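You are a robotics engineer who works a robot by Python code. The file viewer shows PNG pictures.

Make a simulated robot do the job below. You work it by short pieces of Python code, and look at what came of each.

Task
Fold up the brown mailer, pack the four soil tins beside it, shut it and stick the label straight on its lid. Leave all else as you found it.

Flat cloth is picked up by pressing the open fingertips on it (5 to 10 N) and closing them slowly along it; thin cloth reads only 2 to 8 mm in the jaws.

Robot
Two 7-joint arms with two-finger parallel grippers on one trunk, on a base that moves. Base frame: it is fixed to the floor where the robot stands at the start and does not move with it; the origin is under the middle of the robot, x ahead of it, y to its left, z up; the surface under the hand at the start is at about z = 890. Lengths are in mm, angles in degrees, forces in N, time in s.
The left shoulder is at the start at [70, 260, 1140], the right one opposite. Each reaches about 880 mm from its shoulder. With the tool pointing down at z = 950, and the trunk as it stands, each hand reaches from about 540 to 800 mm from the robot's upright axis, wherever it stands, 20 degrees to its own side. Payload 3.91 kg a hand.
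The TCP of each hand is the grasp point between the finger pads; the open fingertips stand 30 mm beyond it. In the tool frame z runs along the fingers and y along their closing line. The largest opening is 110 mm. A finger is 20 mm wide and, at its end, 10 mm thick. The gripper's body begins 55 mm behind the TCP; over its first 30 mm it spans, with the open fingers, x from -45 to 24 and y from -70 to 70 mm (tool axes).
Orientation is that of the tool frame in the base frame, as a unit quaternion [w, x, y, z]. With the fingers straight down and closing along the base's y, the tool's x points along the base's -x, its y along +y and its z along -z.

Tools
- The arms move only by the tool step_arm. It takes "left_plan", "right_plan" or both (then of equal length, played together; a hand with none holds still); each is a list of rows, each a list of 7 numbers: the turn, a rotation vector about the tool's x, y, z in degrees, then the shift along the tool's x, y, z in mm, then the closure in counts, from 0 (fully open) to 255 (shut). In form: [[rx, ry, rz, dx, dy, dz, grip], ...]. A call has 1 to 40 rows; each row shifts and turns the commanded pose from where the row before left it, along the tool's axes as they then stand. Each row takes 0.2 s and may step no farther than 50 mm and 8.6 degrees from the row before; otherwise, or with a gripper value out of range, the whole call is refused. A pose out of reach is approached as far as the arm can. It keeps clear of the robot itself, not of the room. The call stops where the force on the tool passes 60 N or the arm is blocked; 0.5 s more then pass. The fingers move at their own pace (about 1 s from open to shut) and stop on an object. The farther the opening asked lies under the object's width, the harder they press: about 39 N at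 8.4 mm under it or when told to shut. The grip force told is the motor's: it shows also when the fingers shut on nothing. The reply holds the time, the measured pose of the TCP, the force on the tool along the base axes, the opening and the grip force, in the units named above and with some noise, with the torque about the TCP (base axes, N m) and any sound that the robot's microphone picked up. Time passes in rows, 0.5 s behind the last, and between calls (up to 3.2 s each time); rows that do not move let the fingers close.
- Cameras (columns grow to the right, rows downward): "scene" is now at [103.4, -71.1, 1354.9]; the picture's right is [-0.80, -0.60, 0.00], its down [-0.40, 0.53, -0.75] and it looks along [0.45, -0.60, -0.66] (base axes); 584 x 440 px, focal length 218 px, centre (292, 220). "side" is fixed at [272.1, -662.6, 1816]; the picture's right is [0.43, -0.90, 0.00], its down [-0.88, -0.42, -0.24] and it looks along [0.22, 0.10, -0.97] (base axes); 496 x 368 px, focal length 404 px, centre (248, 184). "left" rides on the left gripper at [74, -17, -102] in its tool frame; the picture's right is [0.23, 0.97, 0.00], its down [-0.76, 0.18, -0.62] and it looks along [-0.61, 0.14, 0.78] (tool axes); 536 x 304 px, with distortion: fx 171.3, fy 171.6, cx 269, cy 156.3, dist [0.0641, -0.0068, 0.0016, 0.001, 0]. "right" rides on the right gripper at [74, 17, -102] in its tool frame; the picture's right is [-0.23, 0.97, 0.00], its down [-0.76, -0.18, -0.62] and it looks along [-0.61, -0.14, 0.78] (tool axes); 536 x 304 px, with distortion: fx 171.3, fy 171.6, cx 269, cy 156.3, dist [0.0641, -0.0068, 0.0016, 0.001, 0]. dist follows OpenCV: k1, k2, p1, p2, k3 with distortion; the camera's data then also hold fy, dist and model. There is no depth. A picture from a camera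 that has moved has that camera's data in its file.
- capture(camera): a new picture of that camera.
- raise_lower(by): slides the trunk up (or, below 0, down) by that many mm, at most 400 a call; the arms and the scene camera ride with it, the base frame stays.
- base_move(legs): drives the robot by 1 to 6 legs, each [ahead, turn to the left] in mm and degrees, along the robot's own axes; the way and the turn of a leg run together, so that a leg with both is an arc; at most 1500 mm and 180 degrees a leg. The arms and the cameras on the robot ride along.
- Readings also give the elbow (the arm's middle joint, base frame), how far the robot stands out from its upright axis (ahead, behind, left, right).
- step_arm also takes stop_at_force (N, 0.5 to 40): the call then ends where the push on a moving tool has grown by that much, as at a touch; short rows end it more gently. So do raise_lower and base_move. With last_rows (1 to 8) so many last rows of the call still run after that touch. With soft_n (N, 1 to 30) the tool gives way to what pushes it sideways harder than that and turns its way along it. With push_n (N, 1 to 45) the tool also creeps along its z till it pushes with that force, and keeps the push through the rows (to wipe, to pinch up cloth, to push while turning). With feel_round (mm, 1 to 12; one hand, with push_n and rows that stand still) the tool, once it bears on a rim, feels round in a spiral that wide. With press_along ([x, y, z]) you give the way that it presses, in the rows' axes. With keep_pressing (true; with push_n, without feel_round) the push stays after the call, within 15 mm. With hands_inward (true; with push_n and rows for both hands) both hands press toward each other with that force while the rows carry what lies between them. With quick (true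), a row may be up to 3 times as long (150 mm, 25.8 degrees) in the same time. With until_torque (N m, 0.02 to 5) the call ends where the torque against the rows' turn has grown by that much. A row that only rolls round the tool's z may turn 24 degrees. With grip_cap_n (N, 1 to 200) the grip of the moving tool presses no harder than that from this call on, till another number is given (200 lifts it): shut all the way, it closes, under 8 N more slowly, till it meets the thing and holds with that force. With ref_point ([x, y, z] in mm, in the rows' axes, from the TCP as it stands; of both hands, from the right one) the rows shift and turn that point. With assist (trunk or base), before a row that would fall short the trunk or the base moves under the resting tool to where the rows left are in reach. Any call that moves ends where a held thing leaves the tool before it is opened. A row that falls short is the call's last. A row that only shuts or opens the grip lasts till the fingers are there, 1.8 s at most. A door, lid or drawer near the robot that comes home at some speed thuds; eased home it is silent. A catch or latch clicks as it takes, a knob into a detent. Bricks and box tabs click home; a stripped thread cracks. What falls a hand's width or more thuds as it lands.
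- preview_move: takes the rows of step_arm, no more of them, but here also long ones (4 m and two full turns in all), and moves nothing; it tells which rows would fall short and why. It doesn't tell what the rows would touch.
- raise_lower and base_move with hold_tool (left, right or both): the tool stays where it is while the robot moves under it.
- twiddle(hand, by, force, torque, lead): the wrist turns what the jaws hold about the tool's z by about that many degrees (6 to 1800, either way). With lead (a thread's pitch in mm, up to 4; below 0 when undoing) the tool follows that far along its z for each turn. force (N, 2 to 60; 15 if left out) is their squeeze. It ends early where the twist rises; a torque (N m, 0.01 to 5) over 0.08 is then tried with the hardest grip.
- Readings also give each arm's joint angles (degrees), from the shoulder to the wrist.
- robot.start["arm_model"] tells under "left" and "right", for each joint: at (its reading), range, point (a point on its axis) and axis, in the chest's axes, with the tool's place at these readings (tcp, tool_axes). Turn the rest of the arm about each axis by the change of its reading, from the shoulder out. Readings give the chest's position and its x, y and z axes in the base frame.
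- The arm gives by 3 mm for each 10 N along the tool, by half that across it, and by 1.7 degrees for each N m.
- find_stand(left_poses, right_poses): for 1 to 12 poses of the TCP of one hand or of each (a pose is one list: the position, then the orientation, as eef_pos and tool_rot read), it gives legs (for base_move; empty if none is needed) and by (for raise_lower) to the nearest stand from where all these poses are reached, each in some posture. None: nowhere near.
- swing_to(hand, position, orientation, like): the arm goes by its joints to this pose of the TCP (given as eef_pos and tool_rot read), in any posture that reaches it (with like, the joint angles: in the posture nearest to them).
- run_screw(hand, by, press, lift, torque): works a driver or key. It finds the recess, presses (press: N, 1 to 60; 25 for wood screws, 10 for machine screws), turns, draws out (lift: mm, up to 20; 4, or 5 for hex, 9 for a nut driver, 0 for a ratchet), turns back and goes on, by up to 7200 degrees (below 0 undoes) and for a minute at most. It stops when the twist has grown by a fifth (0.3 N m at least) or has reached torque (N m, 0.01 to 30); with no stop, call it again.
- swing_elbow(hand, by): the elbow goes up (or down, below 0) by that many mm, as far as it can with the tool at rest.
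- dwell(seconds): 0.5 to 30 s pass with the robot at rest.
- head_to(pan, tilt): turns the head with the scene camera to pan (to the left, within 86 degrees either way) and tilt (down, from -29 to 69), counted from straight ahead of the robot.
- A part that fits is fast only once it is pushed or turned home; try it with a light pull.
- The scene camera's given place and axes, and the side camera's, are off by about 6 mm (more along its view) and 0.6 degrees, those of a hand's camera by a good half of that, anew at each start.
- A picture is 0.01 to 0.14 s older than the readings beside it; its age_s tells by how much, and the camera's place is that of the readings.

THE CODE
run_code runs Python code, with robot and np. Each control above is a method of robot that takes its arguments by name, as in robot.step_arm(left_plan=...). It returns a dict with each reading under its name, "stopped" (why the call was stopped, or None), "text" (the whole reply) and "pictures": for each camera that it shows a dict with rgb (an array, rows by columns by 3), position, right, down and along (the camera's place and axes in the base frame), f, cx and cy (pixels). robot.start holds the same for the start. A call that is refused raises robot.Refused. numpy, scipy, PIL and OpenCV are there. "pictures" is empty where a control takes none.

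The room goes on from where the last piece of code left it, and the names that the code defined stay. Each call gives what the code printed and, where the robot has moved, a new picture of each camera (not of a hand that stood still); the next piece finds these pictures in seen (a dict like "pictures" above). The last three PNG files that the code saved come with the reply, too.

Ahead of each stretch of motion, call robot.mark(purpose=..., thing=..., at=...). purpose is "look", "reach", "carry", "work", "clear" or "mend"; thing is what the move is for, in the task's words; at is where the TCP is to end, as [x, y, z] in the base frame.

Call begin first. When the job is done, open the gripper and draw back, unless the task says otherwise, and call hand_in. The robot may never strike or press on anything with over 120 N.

Request:
begin()

```text
The code runs in /workdir/runs/start0.
t: 0.0
left_eef_pos: [452.6, -59.8, 1115.0]
left_tool_rot: [0.001, 0.0, 1.0, 0.0]
left_ft_force: [0.0, -0.2, -0.9]
left_wrist_torque: [-0.01, -0.01, 0.01]
left_gripper_width: 110.2
left_gripper_force: 0.2
left_joint angles: [141.2, -10.4, -117.2, 87.9, -52.1, 51.4, -166.2]
left_elbow: [311.1, 167.0, 1418.6]
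right_eef_pos: [430.8, -463.7, 1113.1]
right_tool_rot: [0.0, 0.0, 1.0, 0.001]
right_ft_force: [0.3, -0.2, -0.1]
right_wrist_torque: [0.0, -0.01, -0.01]
right_gripper_width: 110.0
right_gripper_force: 0.0
right_joint angles: [-16.6, 138.7, 17.2, 107.6, -66.4, 41.3, 131.6]
right_elbow: [180.1, -505.3, 1408.7]
trunk travel left (down, up): [-650.0, 290.0]
robot x, y, heading: [1.8, 0.2, 0.0]
stands out: [503.0, 284.0, 326.0, 585.0]
chest position: [0.4, -0.5, 1140.4]
chest axes: [[1.0, 0.0, -0.0001], [0.0, 1.0, 0.0002], [0.0001, -0.0002, 1.0]]
head pan, tilt: [-53.1, 41.3]
at 0 s; pictures: scene, right, left, side
```

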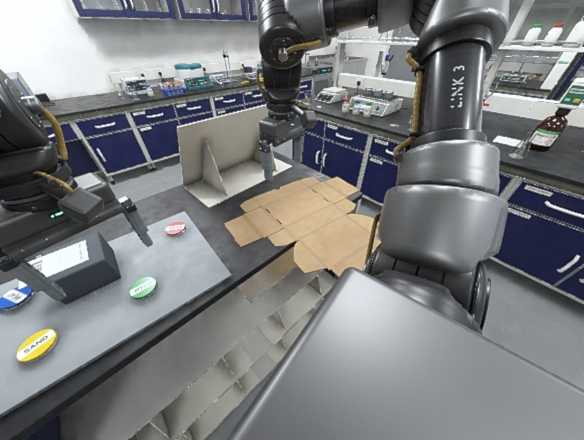

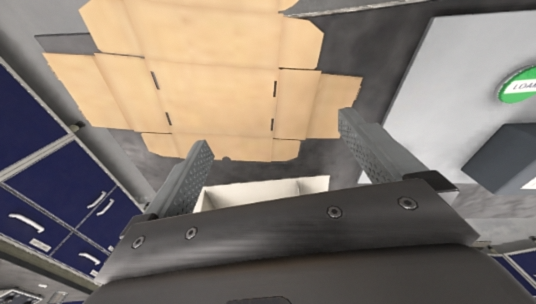

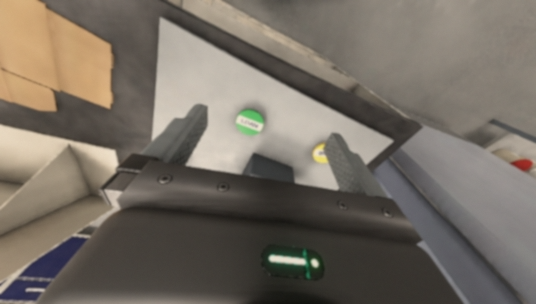

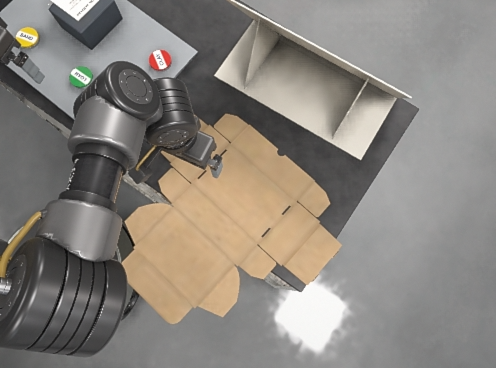

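```python
import numpy as np, cv2, json
from PIL import Image
S=robot.start
print(S.keys())
for k,v in S['pictures'].items():
    print(k,{a:(b if a!='rgb' else b.shape) for a,b in v.items()})
print(S['arm_model'])
def up(p,name,box=None,s=3):
    im=p['rgb'] if isinstance(p,dict) else p
    if box: im=im[box[1]:box[3],box[0]:box[2]]
    im=cv2.resize(im,None,fx=s,fy=s,interpolation=cv2.INTER_CUBIC)
    Image.fromarray(im).save(name)
up(S['pictures']['side'],'side.png',s=3)
up(S['pictures']['scene'],'scene.png',s=2.6)
up(S['pictures']['right'],'right.png',s=3)
print([m for m in dir(robot) if not m.startswith('_')])
```

```text
dict_keys(['stopped', 'text', 't', 'left_eef_pos', 'left_tool_rot', 'left_ft_force', 'left_wrist_torque', 'left_gripper_width', 'left_gripper_force', 'left_joint angles', 'left_elbow', 'right_eef_pos', 'right_tool_rot', 'right_ft_force', 'right_wrist_torque', 'right_gripper_width', 'right_gripper_force', 'right_joint angles', 'right_elbow', 'trunk travel left (down, up)', 'robot x, y, heading', 'stands out', 'chest position', 'chest axes', 'head pan, tilt', 'pictures', 'arm_model'])
scene {'position': array([ 103.4,  -71.1, 1354.9]), 'right': array([-0.7993, -0.601 ,  0.    ]), 'down': array([-0.3966,  0.5275, -0.7513]), 'along': array([ 0.4516, -0.6005, -0.6599]), 'f': 217.5, 'cx': 292.0, 'cy': 220.0, 'age_s': 0.116, 'rgb': (440, 584, 3)}
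right {'position': array([ 357.9, -445.3, 1214.1]), 'right': array([2.272e-01, 9.739e-01, 2.000e-04]), 'down': array([ 0.7616, -0.1778,  0.6232]), 'along': array([ 0.6069, -0.1414, -0.7821]), 'f': 171.3, 'cx': 269.0, 'cy': 156.3, 'fy': 171.6, 'dist': array([ 0.0641, -0.0068,  0.0016,  0.001 ,  0.    ]), 'model': 'radial', 'age_s': 0.12, 'rgb': (304, 536, 3)}
left {'position': array([ 379.9,  -76.8, 1216.8]), 'right': array([-0.2296,  0.9733,  0.0012]), 'down': array([0.7624, 0.1791, 0.6219]), 'along': array([ 0.6051,  0.1436, -0.7831]), 'f': 171.3, 'cx': 269.0, 'cy': 156.3, 'fy': 171.6, 'dist': array([ 0.0641, -0.0068,  0.0016,  0.001 ,  0.    ]), 'model': 'radial', 'age_s': 0.137, 'rgb': (304, 536, 3)}
side {'position': array([ 272.1, -662.6, 1816. ]), 'right': array([ 0.4303, -0.9027,  0.    ]), 'down': array([-0.8762, -0.4176, -0.2406]), 'along': array([ 0.2172,  0.1035, -0.9706]), 'f': 403.9, 'cx': 248.0, 'cy': 184.0, 'age_s': 0.115, 'rgb': (368, 496, 3)}
{'left': {'at': [141.24, -10.44, -117.22, 87.88, -52.09, 51.42, -166.21], 'range': [[-66.0, 170.0], [-23.0, 147.0], [-147.0, 147.0], [2.0, 144.0], [-84.0, 84.0], [-115.0, 115.0], [-172.0, 172.0]], 'point': [[69.8, 188.1, 0.0], [69.8, 260.4, 0.0], [139.7, 239.9, 87.1], [310.7, 164.8, 277.5], [394.1, -44.2, 212.8], [453.0, -58.6, 164.4], [453.0, -58.6, 109.4]], 'axis': [[0.0, -1.0, 0.0002], [-0.7798, 0.0002, 0.626], [-0.6157, 0.181, -0.767], [0.7453, 0.4498, -0.4921], [-0.6058, 0.1485, -0.7816], [0.2382, 0.9712, 0.0], [0.0002, 0.0, 1.0]], 'slides': [False, False, False, False, False, False, False], 'tcp': [453.0, -58.6, -25.6], 'tool_axes': [[-1.0, -0.0002, 0.0002], [-0.0002, 1.0, 0.0], [-0.0002, 0.0, -1.0]]}, 'right': {'at': [-16.63, 138.7, 17.17, 107.57, -66.44, 41.32, 131.57], 'range': [[-66.0, 170.0], [-23.0, 147.0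], [-147.0, 147.0], [2.0, 144.0], [-84.0, 84.0], [-115.0, 115.0], [-172.0, 172.0]], 'point': [[69.8, -187.5, 0.1], [69.8, -259.9, 0.1], [94.2, -334.8, 81.9], [181.3, -502.7, 269.9], [396.5, -424.8, 220.8], [430.5, -463.1, 162.6], [430.5, -463.1, 107.6]], 'axis': [[0.0, -1.0, 0.0002], [-0.9582, 0.0001, 0.286], [0.2149, -0.6598, 0.7201], [-0.1026, 0.718, 0.6885], [0.498, -0.5621, 0.6604], [0.7483, 0.6633, 0.0003], [0.0004, 0.0, -1.0]], 'slides': [False, False, False, False, False, False, False], 'tcp': [430.6, -463.1, -27.4], 'tool_axes': [[-1.0, 0.0003, -0.0004], [0.0003, 1.0, 0.0], [0.0004, 0.0, -1.0]]}}
['Refused', 'start']
at 0 s; pictures: side.png, scene.png, right.png
```

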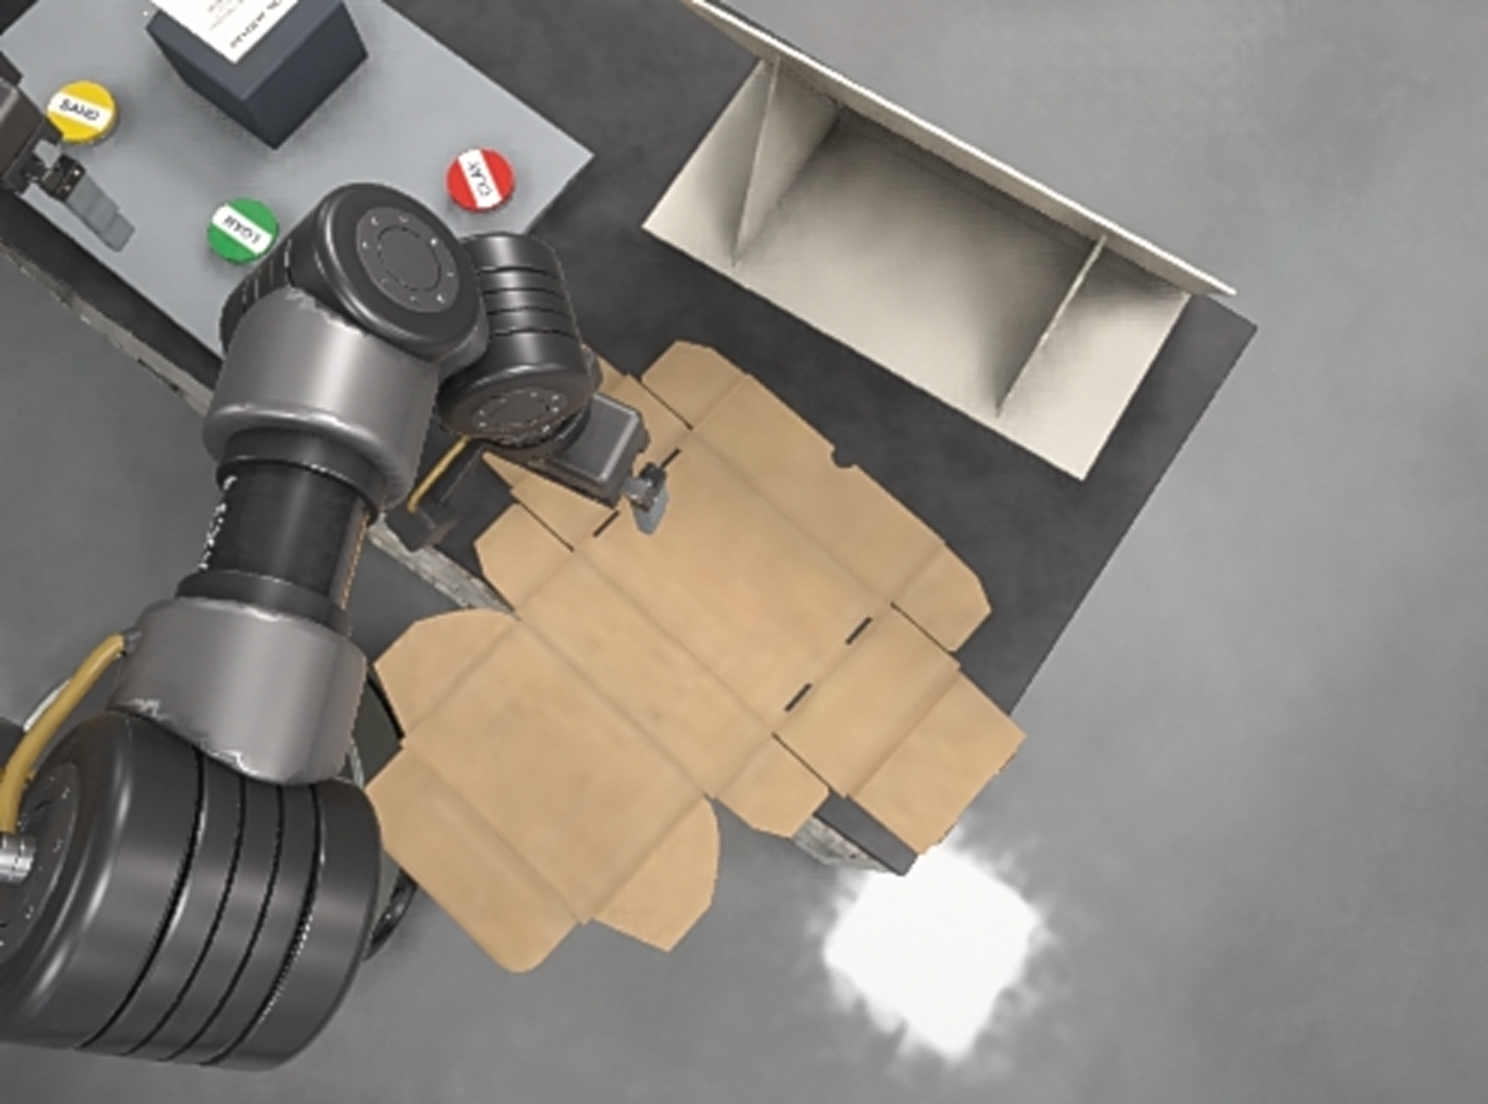

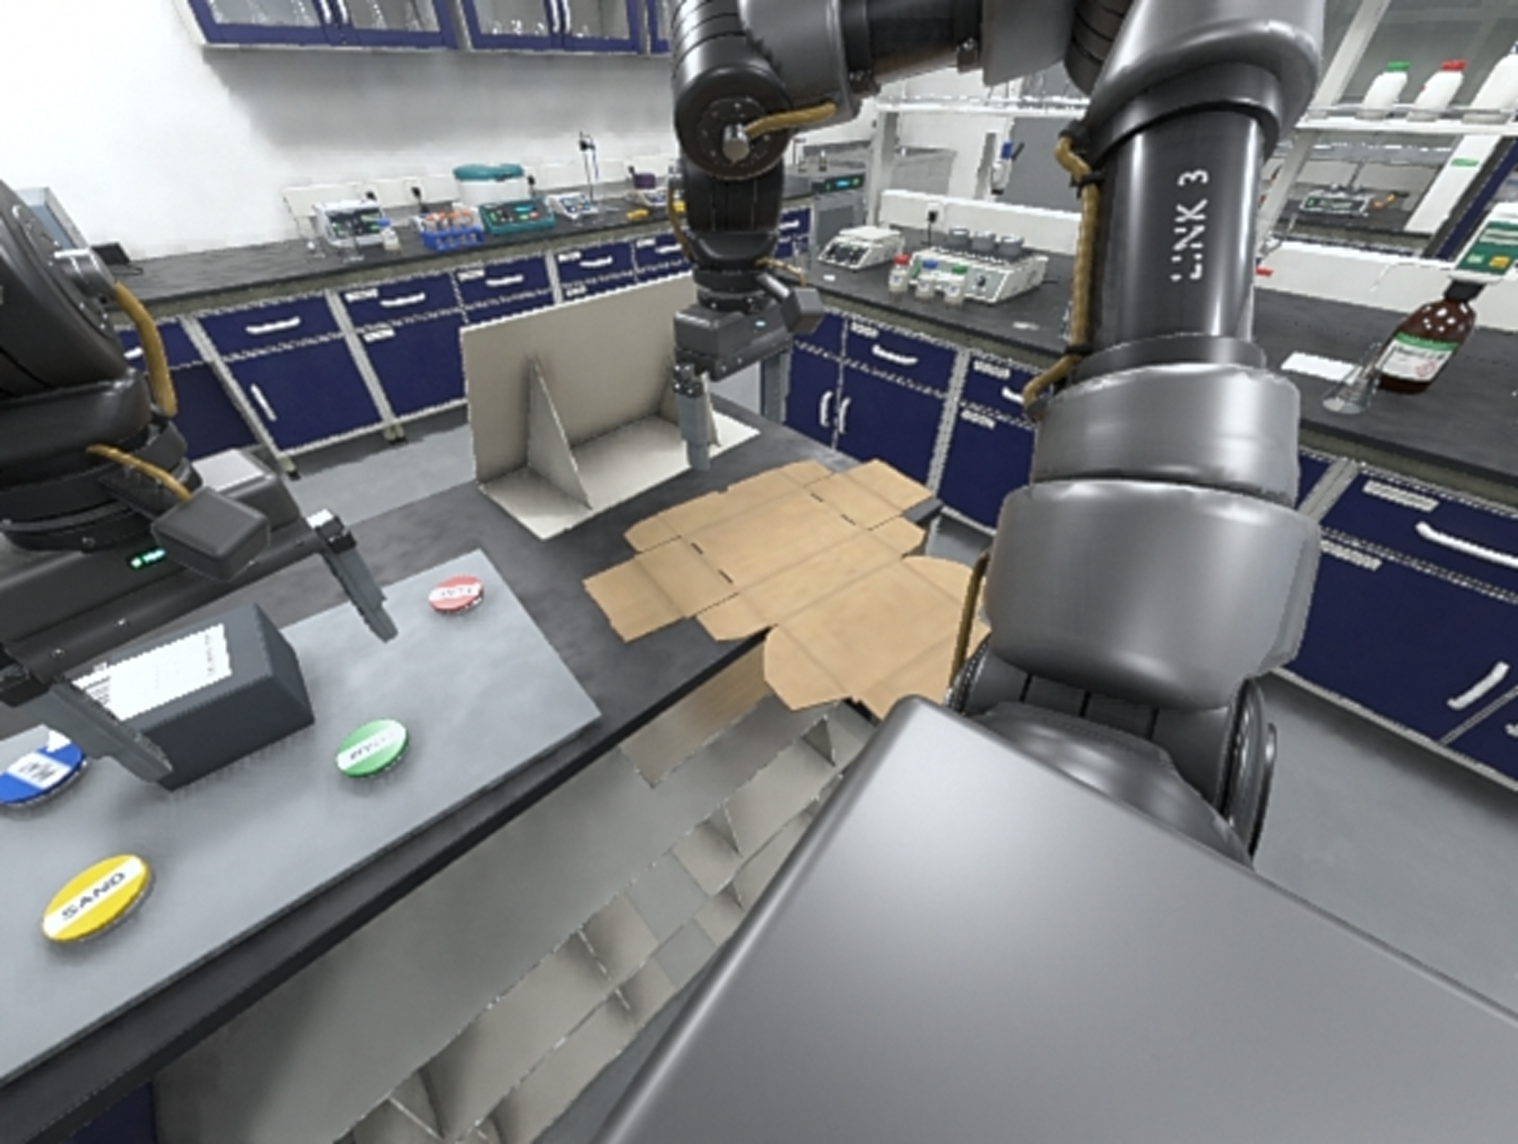

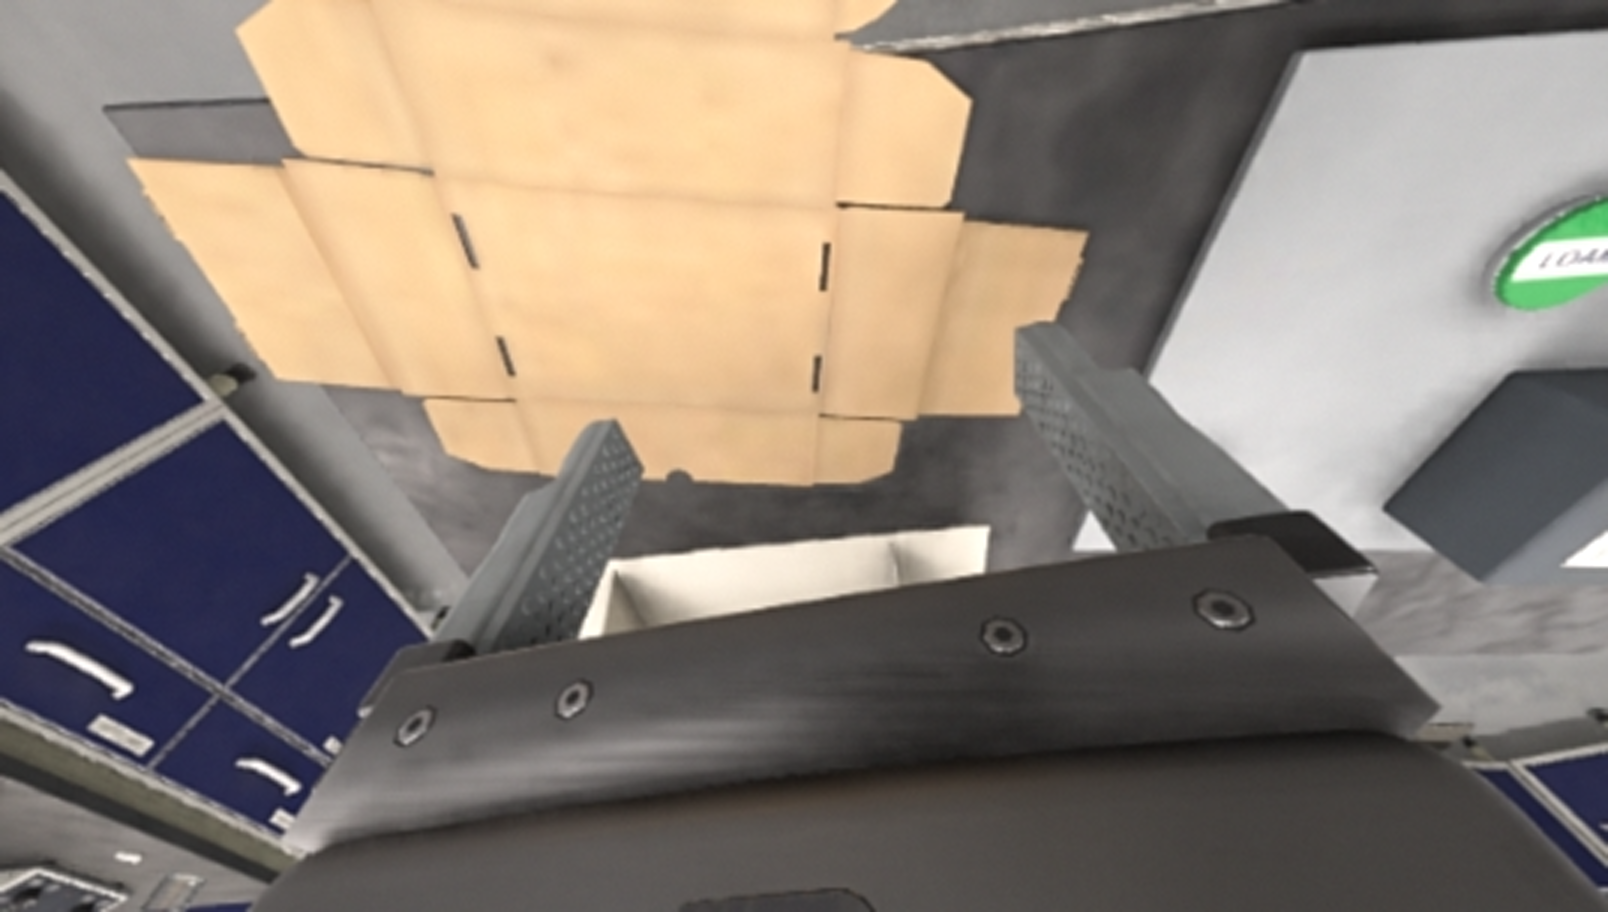

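```python
def proj(p,P):
    P=np.atleast_2d(np.asarray(P,float)); d=P-np.asarray(p['position'])
    x=d@p['right']; y=d@p['down']; z=d@p['along']
    z=np.where(z<1,np.nan,z)
    x=x/z;y=y/z
    if 'dist' in p:
        k1,k2,p1,p2,k3=p['dist']; r2=x*x+y*y
        r2c=np.where(r2>5,np.nan,r2)
        f=1+k1*r2c+k2*r2c**2
        x,y=x*f+2*p1*x*y+p2*(r2+2*x*x), y*f+p1*(r2+2*y*y)+2*p2*x*y
    return np.stack([p['cx']+p['f']*x,p['cy']+p.get('fy',p['f'])*y],-1)
def ray(p,u,v):
    if 'dist' in p:
        K=np.array([[p['f'],0,p['cx']],[0,p['fy'],p['cy']],[0,0,1]])
        x,y=cv2.undistortPointsIter(np.array([[[u,v]]],float),K,np.array(p['dist']),None,None,(3,50,1e-9))[0,0]
    else: x=(u-p['cx'])/p['f'];y=(v-p['cy'])/p['f']
    d=x*np.array(p['right'])+y*np.array(p['down'])+np.array(p['along'])
    return np.array(p['position'],float),d/np.linalg.norm(d)
def onz(p,u,v,z):
    o,d=ray(p,u,v); return o+d*(z-o[2])/d[2]
def tri(obs):
    A=np.zeros((3,3));b=np.zeros(3)
    for p,u,v in obs:
        o,d=ray(p,u,v);M=np.eye(3)-np.outer(d,d);A+=M;b+=M@o
    X=np.linalg.solve(A,b)
    return X,[round(float(np.linalg.norm(np.cross(X-ray(p,u,v)[0],ray(p,u,v)[1]))),1) for p,u,v in obs]
def rect(p,name,z=890,xr=(0,850),yr=(-1000,-200),s=1.6,grid=50):
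    # image: up = +x, left = +y
    xs=np.arange(xr[1],xr[0],-1/s); ys=np.arange(yr[1],yr[0],-1/s)
    Y,X=np.meshgrid(ys,xs)
    uv=proj(p,np.stack([X.ravel(),Y.ravel(),np.full(X.size,z)],-1)).reshape(X.shape+(2,))
    uv=np.nan_to_num(uv,nan=-10).astype(np.float32)-0.5
    im=cv2.remap(p['rgb'],uv[...,0],uv[...,1],cv2.INTER_CUBIC).copy()
    if grid:
        ov=im.copy()
        for x in range(int(np.ceil(xr[0]/grid)*grid),int(xr[1])+1,grid):
            r=int(round((xr[1]-x)*s)); cv2.line(ov,(0,r),(im.shape[1],r),(0,255,255),1); cv2.putText(im,str(x),(2,r-2),0,0.45,(255,0,0),1); cv2.putText(ov,str(x),(2,r-2),0,0.45,(255,0,0),1)
        for y in range(int(np.ceil(yr[0]/grid)*grid),int(yr[1])+1,grid):
            c=int(round((yr[1]-y)*s)); cv2.line(ov,(c,0),(c,im.shape[0]),(0,255,255),1); cv2.putText(im,str(y),(c+2,12),0,0.45,(255,0,0),1); cv2.putText(ov,str(y),(c+2,12),0,0.45,(255,0,0),1)
        im=cv2.addWeighted(im,0.7,ov,0.3,0)
    if name: Image.fromarray(im).save(name)
    return im
P0=S['pictures']
rect(P0['side'],'a.png',xr=(0,900),yr=(-1000,100),s=1.4)
rect(P0['right'],'b.png',xr=(200,800),yr=(-950,-200),s=2)
rect(P0['scene'],'c.png',xr=(0,900),yr=(-1000,100),s=1.4);
```

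```text
at 0 s; pictures: a.png, b.png, c.png
```

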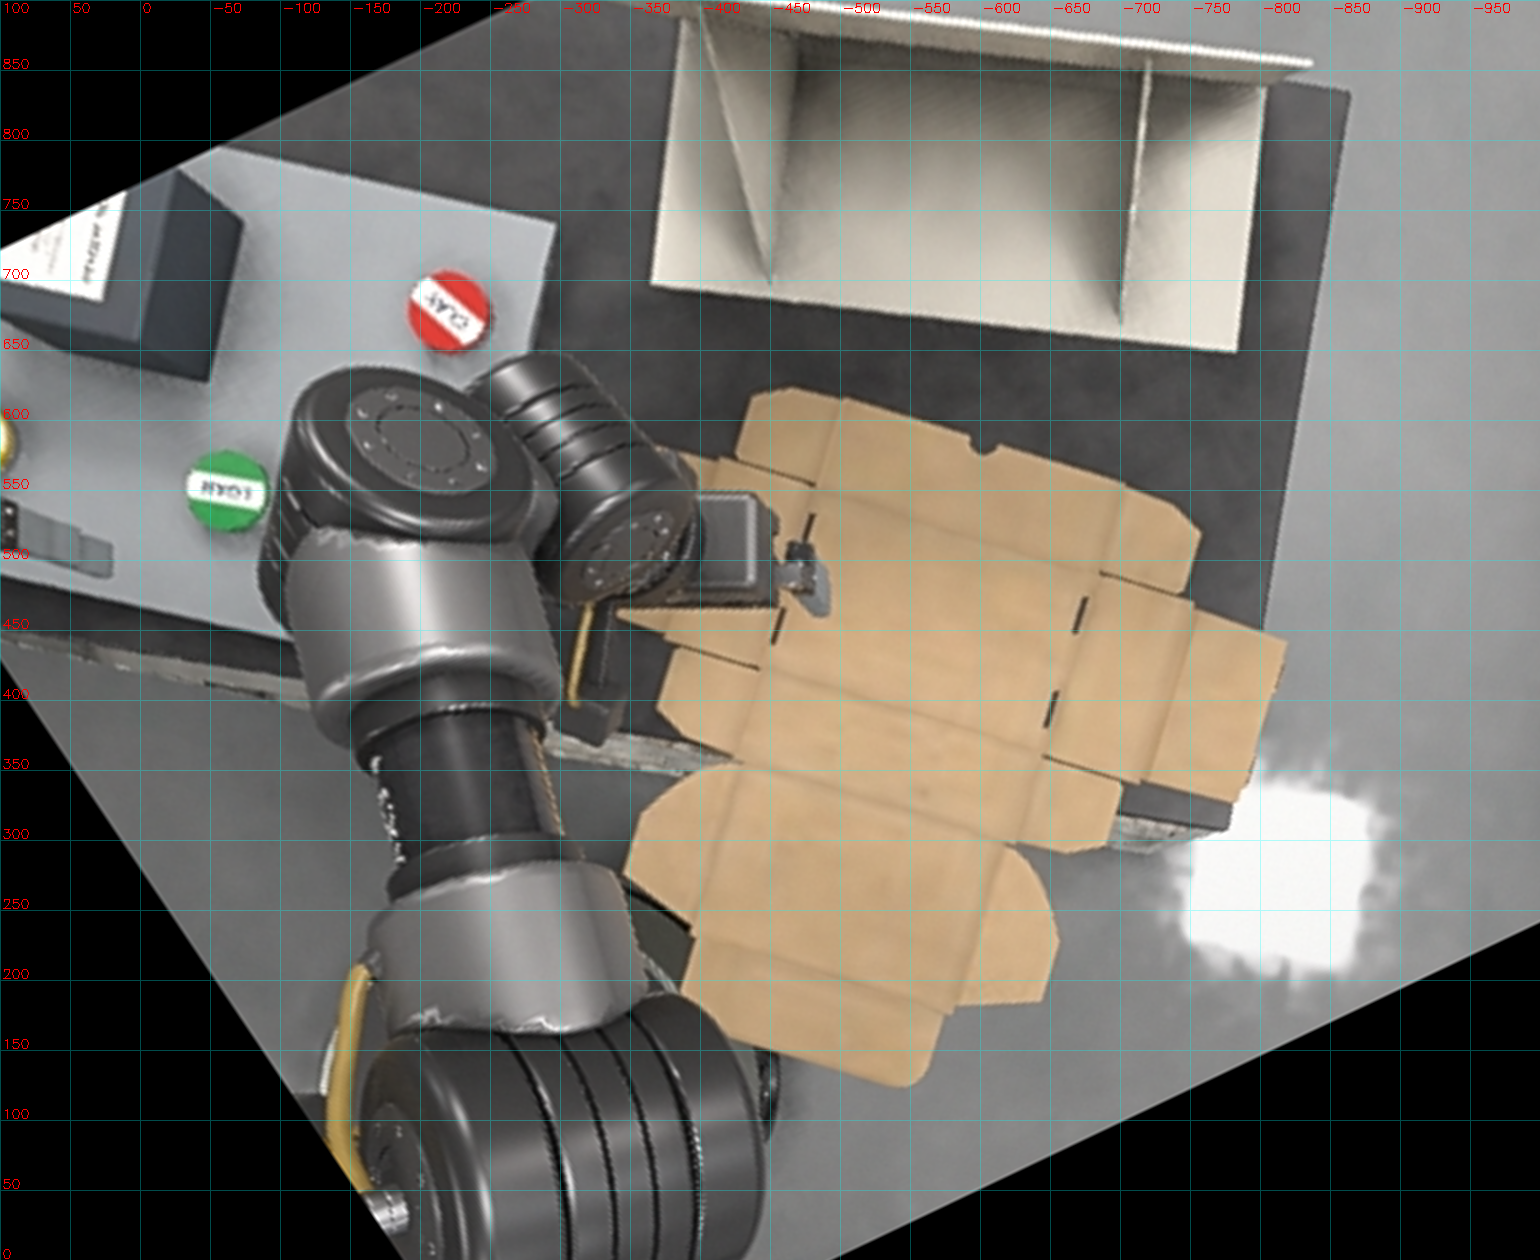

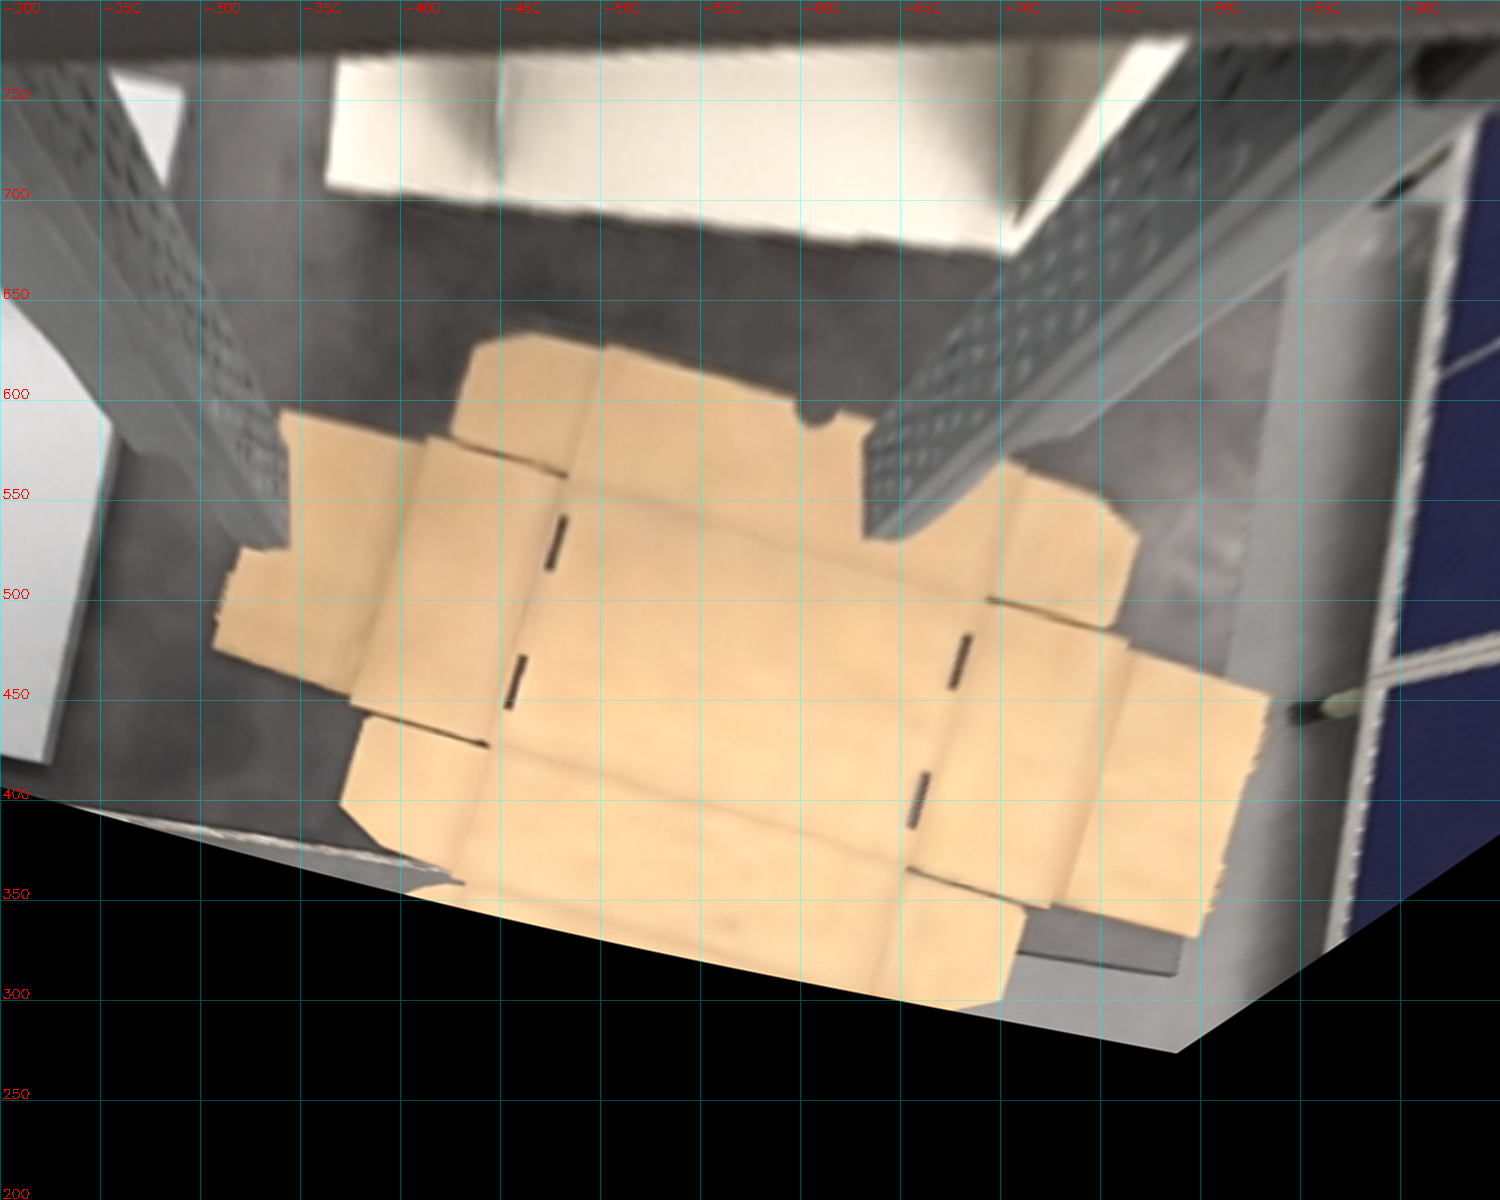

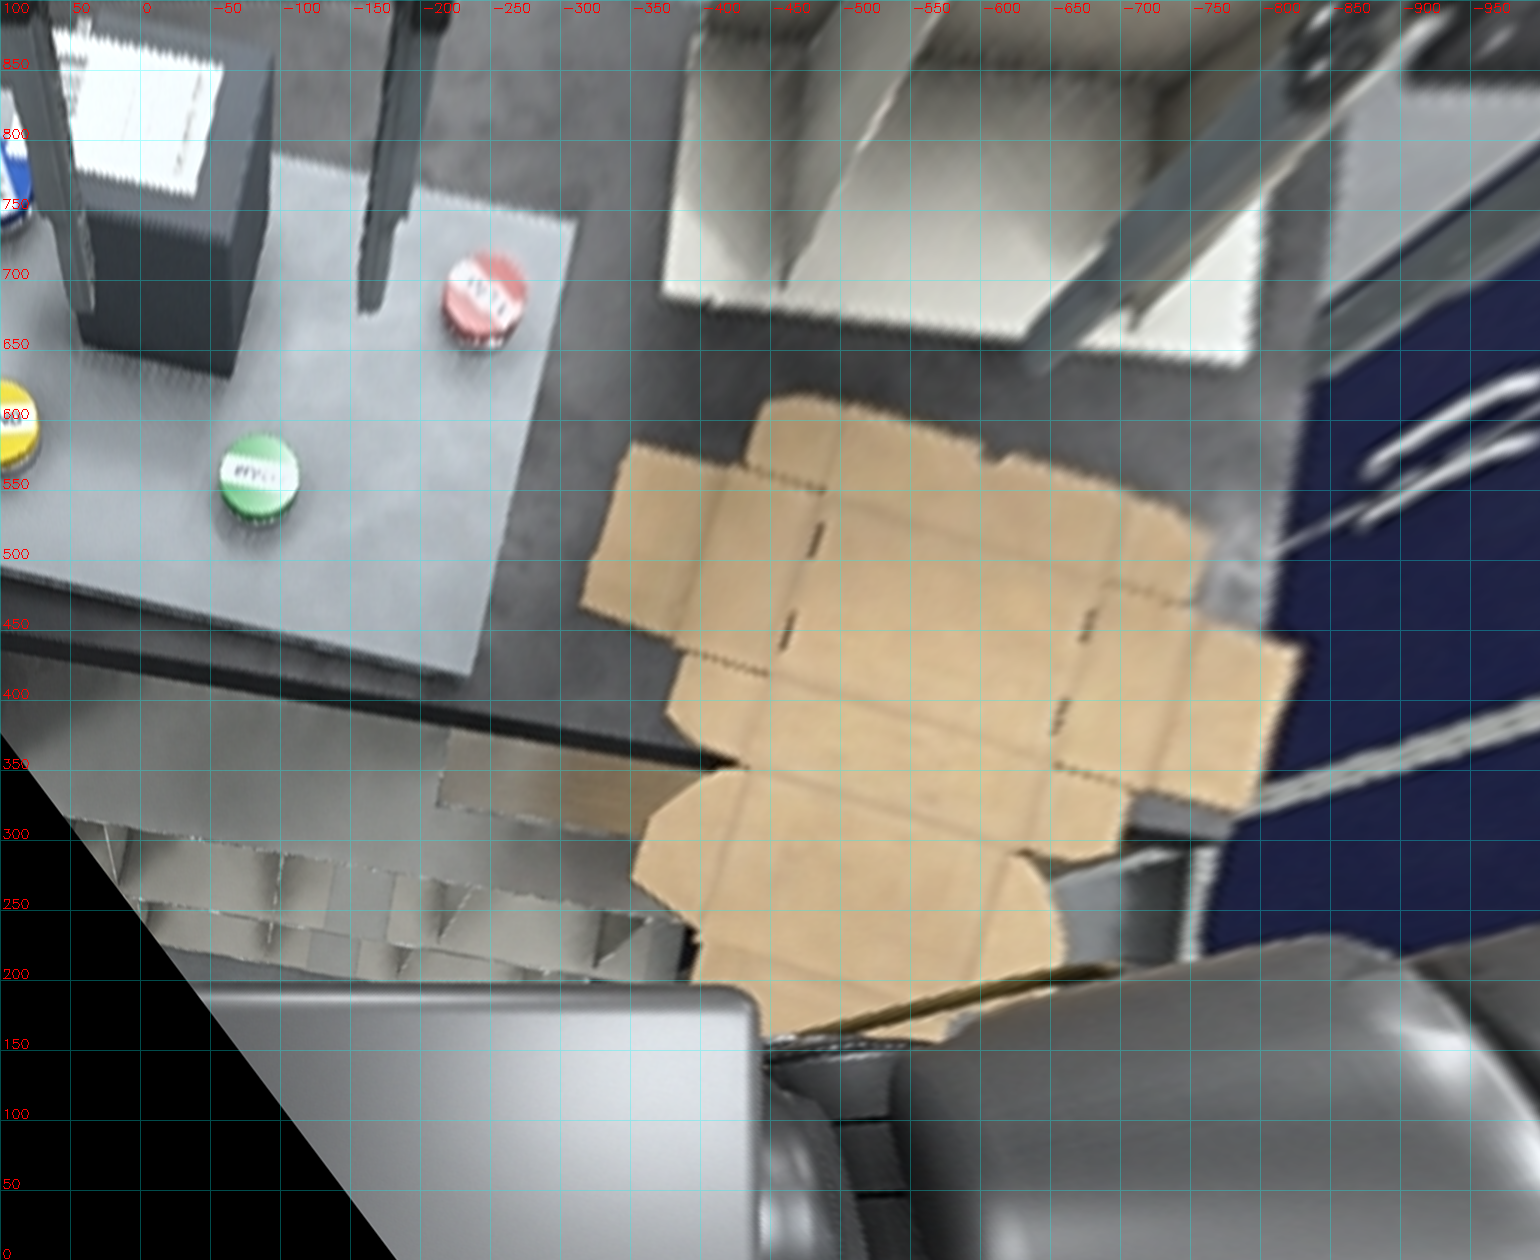

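```python
def cap(cam,n=1):
    ps=[robot.capture(camera=cam) for _ in range(n)]
    ps=[(r['pictures'][cam] if 'pictures' in r else r) for r in ps]
    p=dict(ps[-1]); p['rgb']=np.mean([q['rgb'].astype(float) for q in ps],0).round().astype(np.uint8)
    return p
r=robot.capture(camera='side'); print(r.keys(), r.get('text'))
A0={c:cap(c,4) for c in ['side','scene','right','left']}
print(robot.capture(camera='side').get('text'))
up(A0['scene'],'a.png',box=(210,165,390,285),s=8)
up(A0['side'],'b.png',box=(110,100,360,335),s=6)
up(A0['right'],'c.png',box=(20,0,380,180),s=4.4)
```

```text
dict_keys(['stopped', 'text', 'taken', 'pictures']) taken
taken
at 0 s; pictures: a.png, b.png, c.png
```

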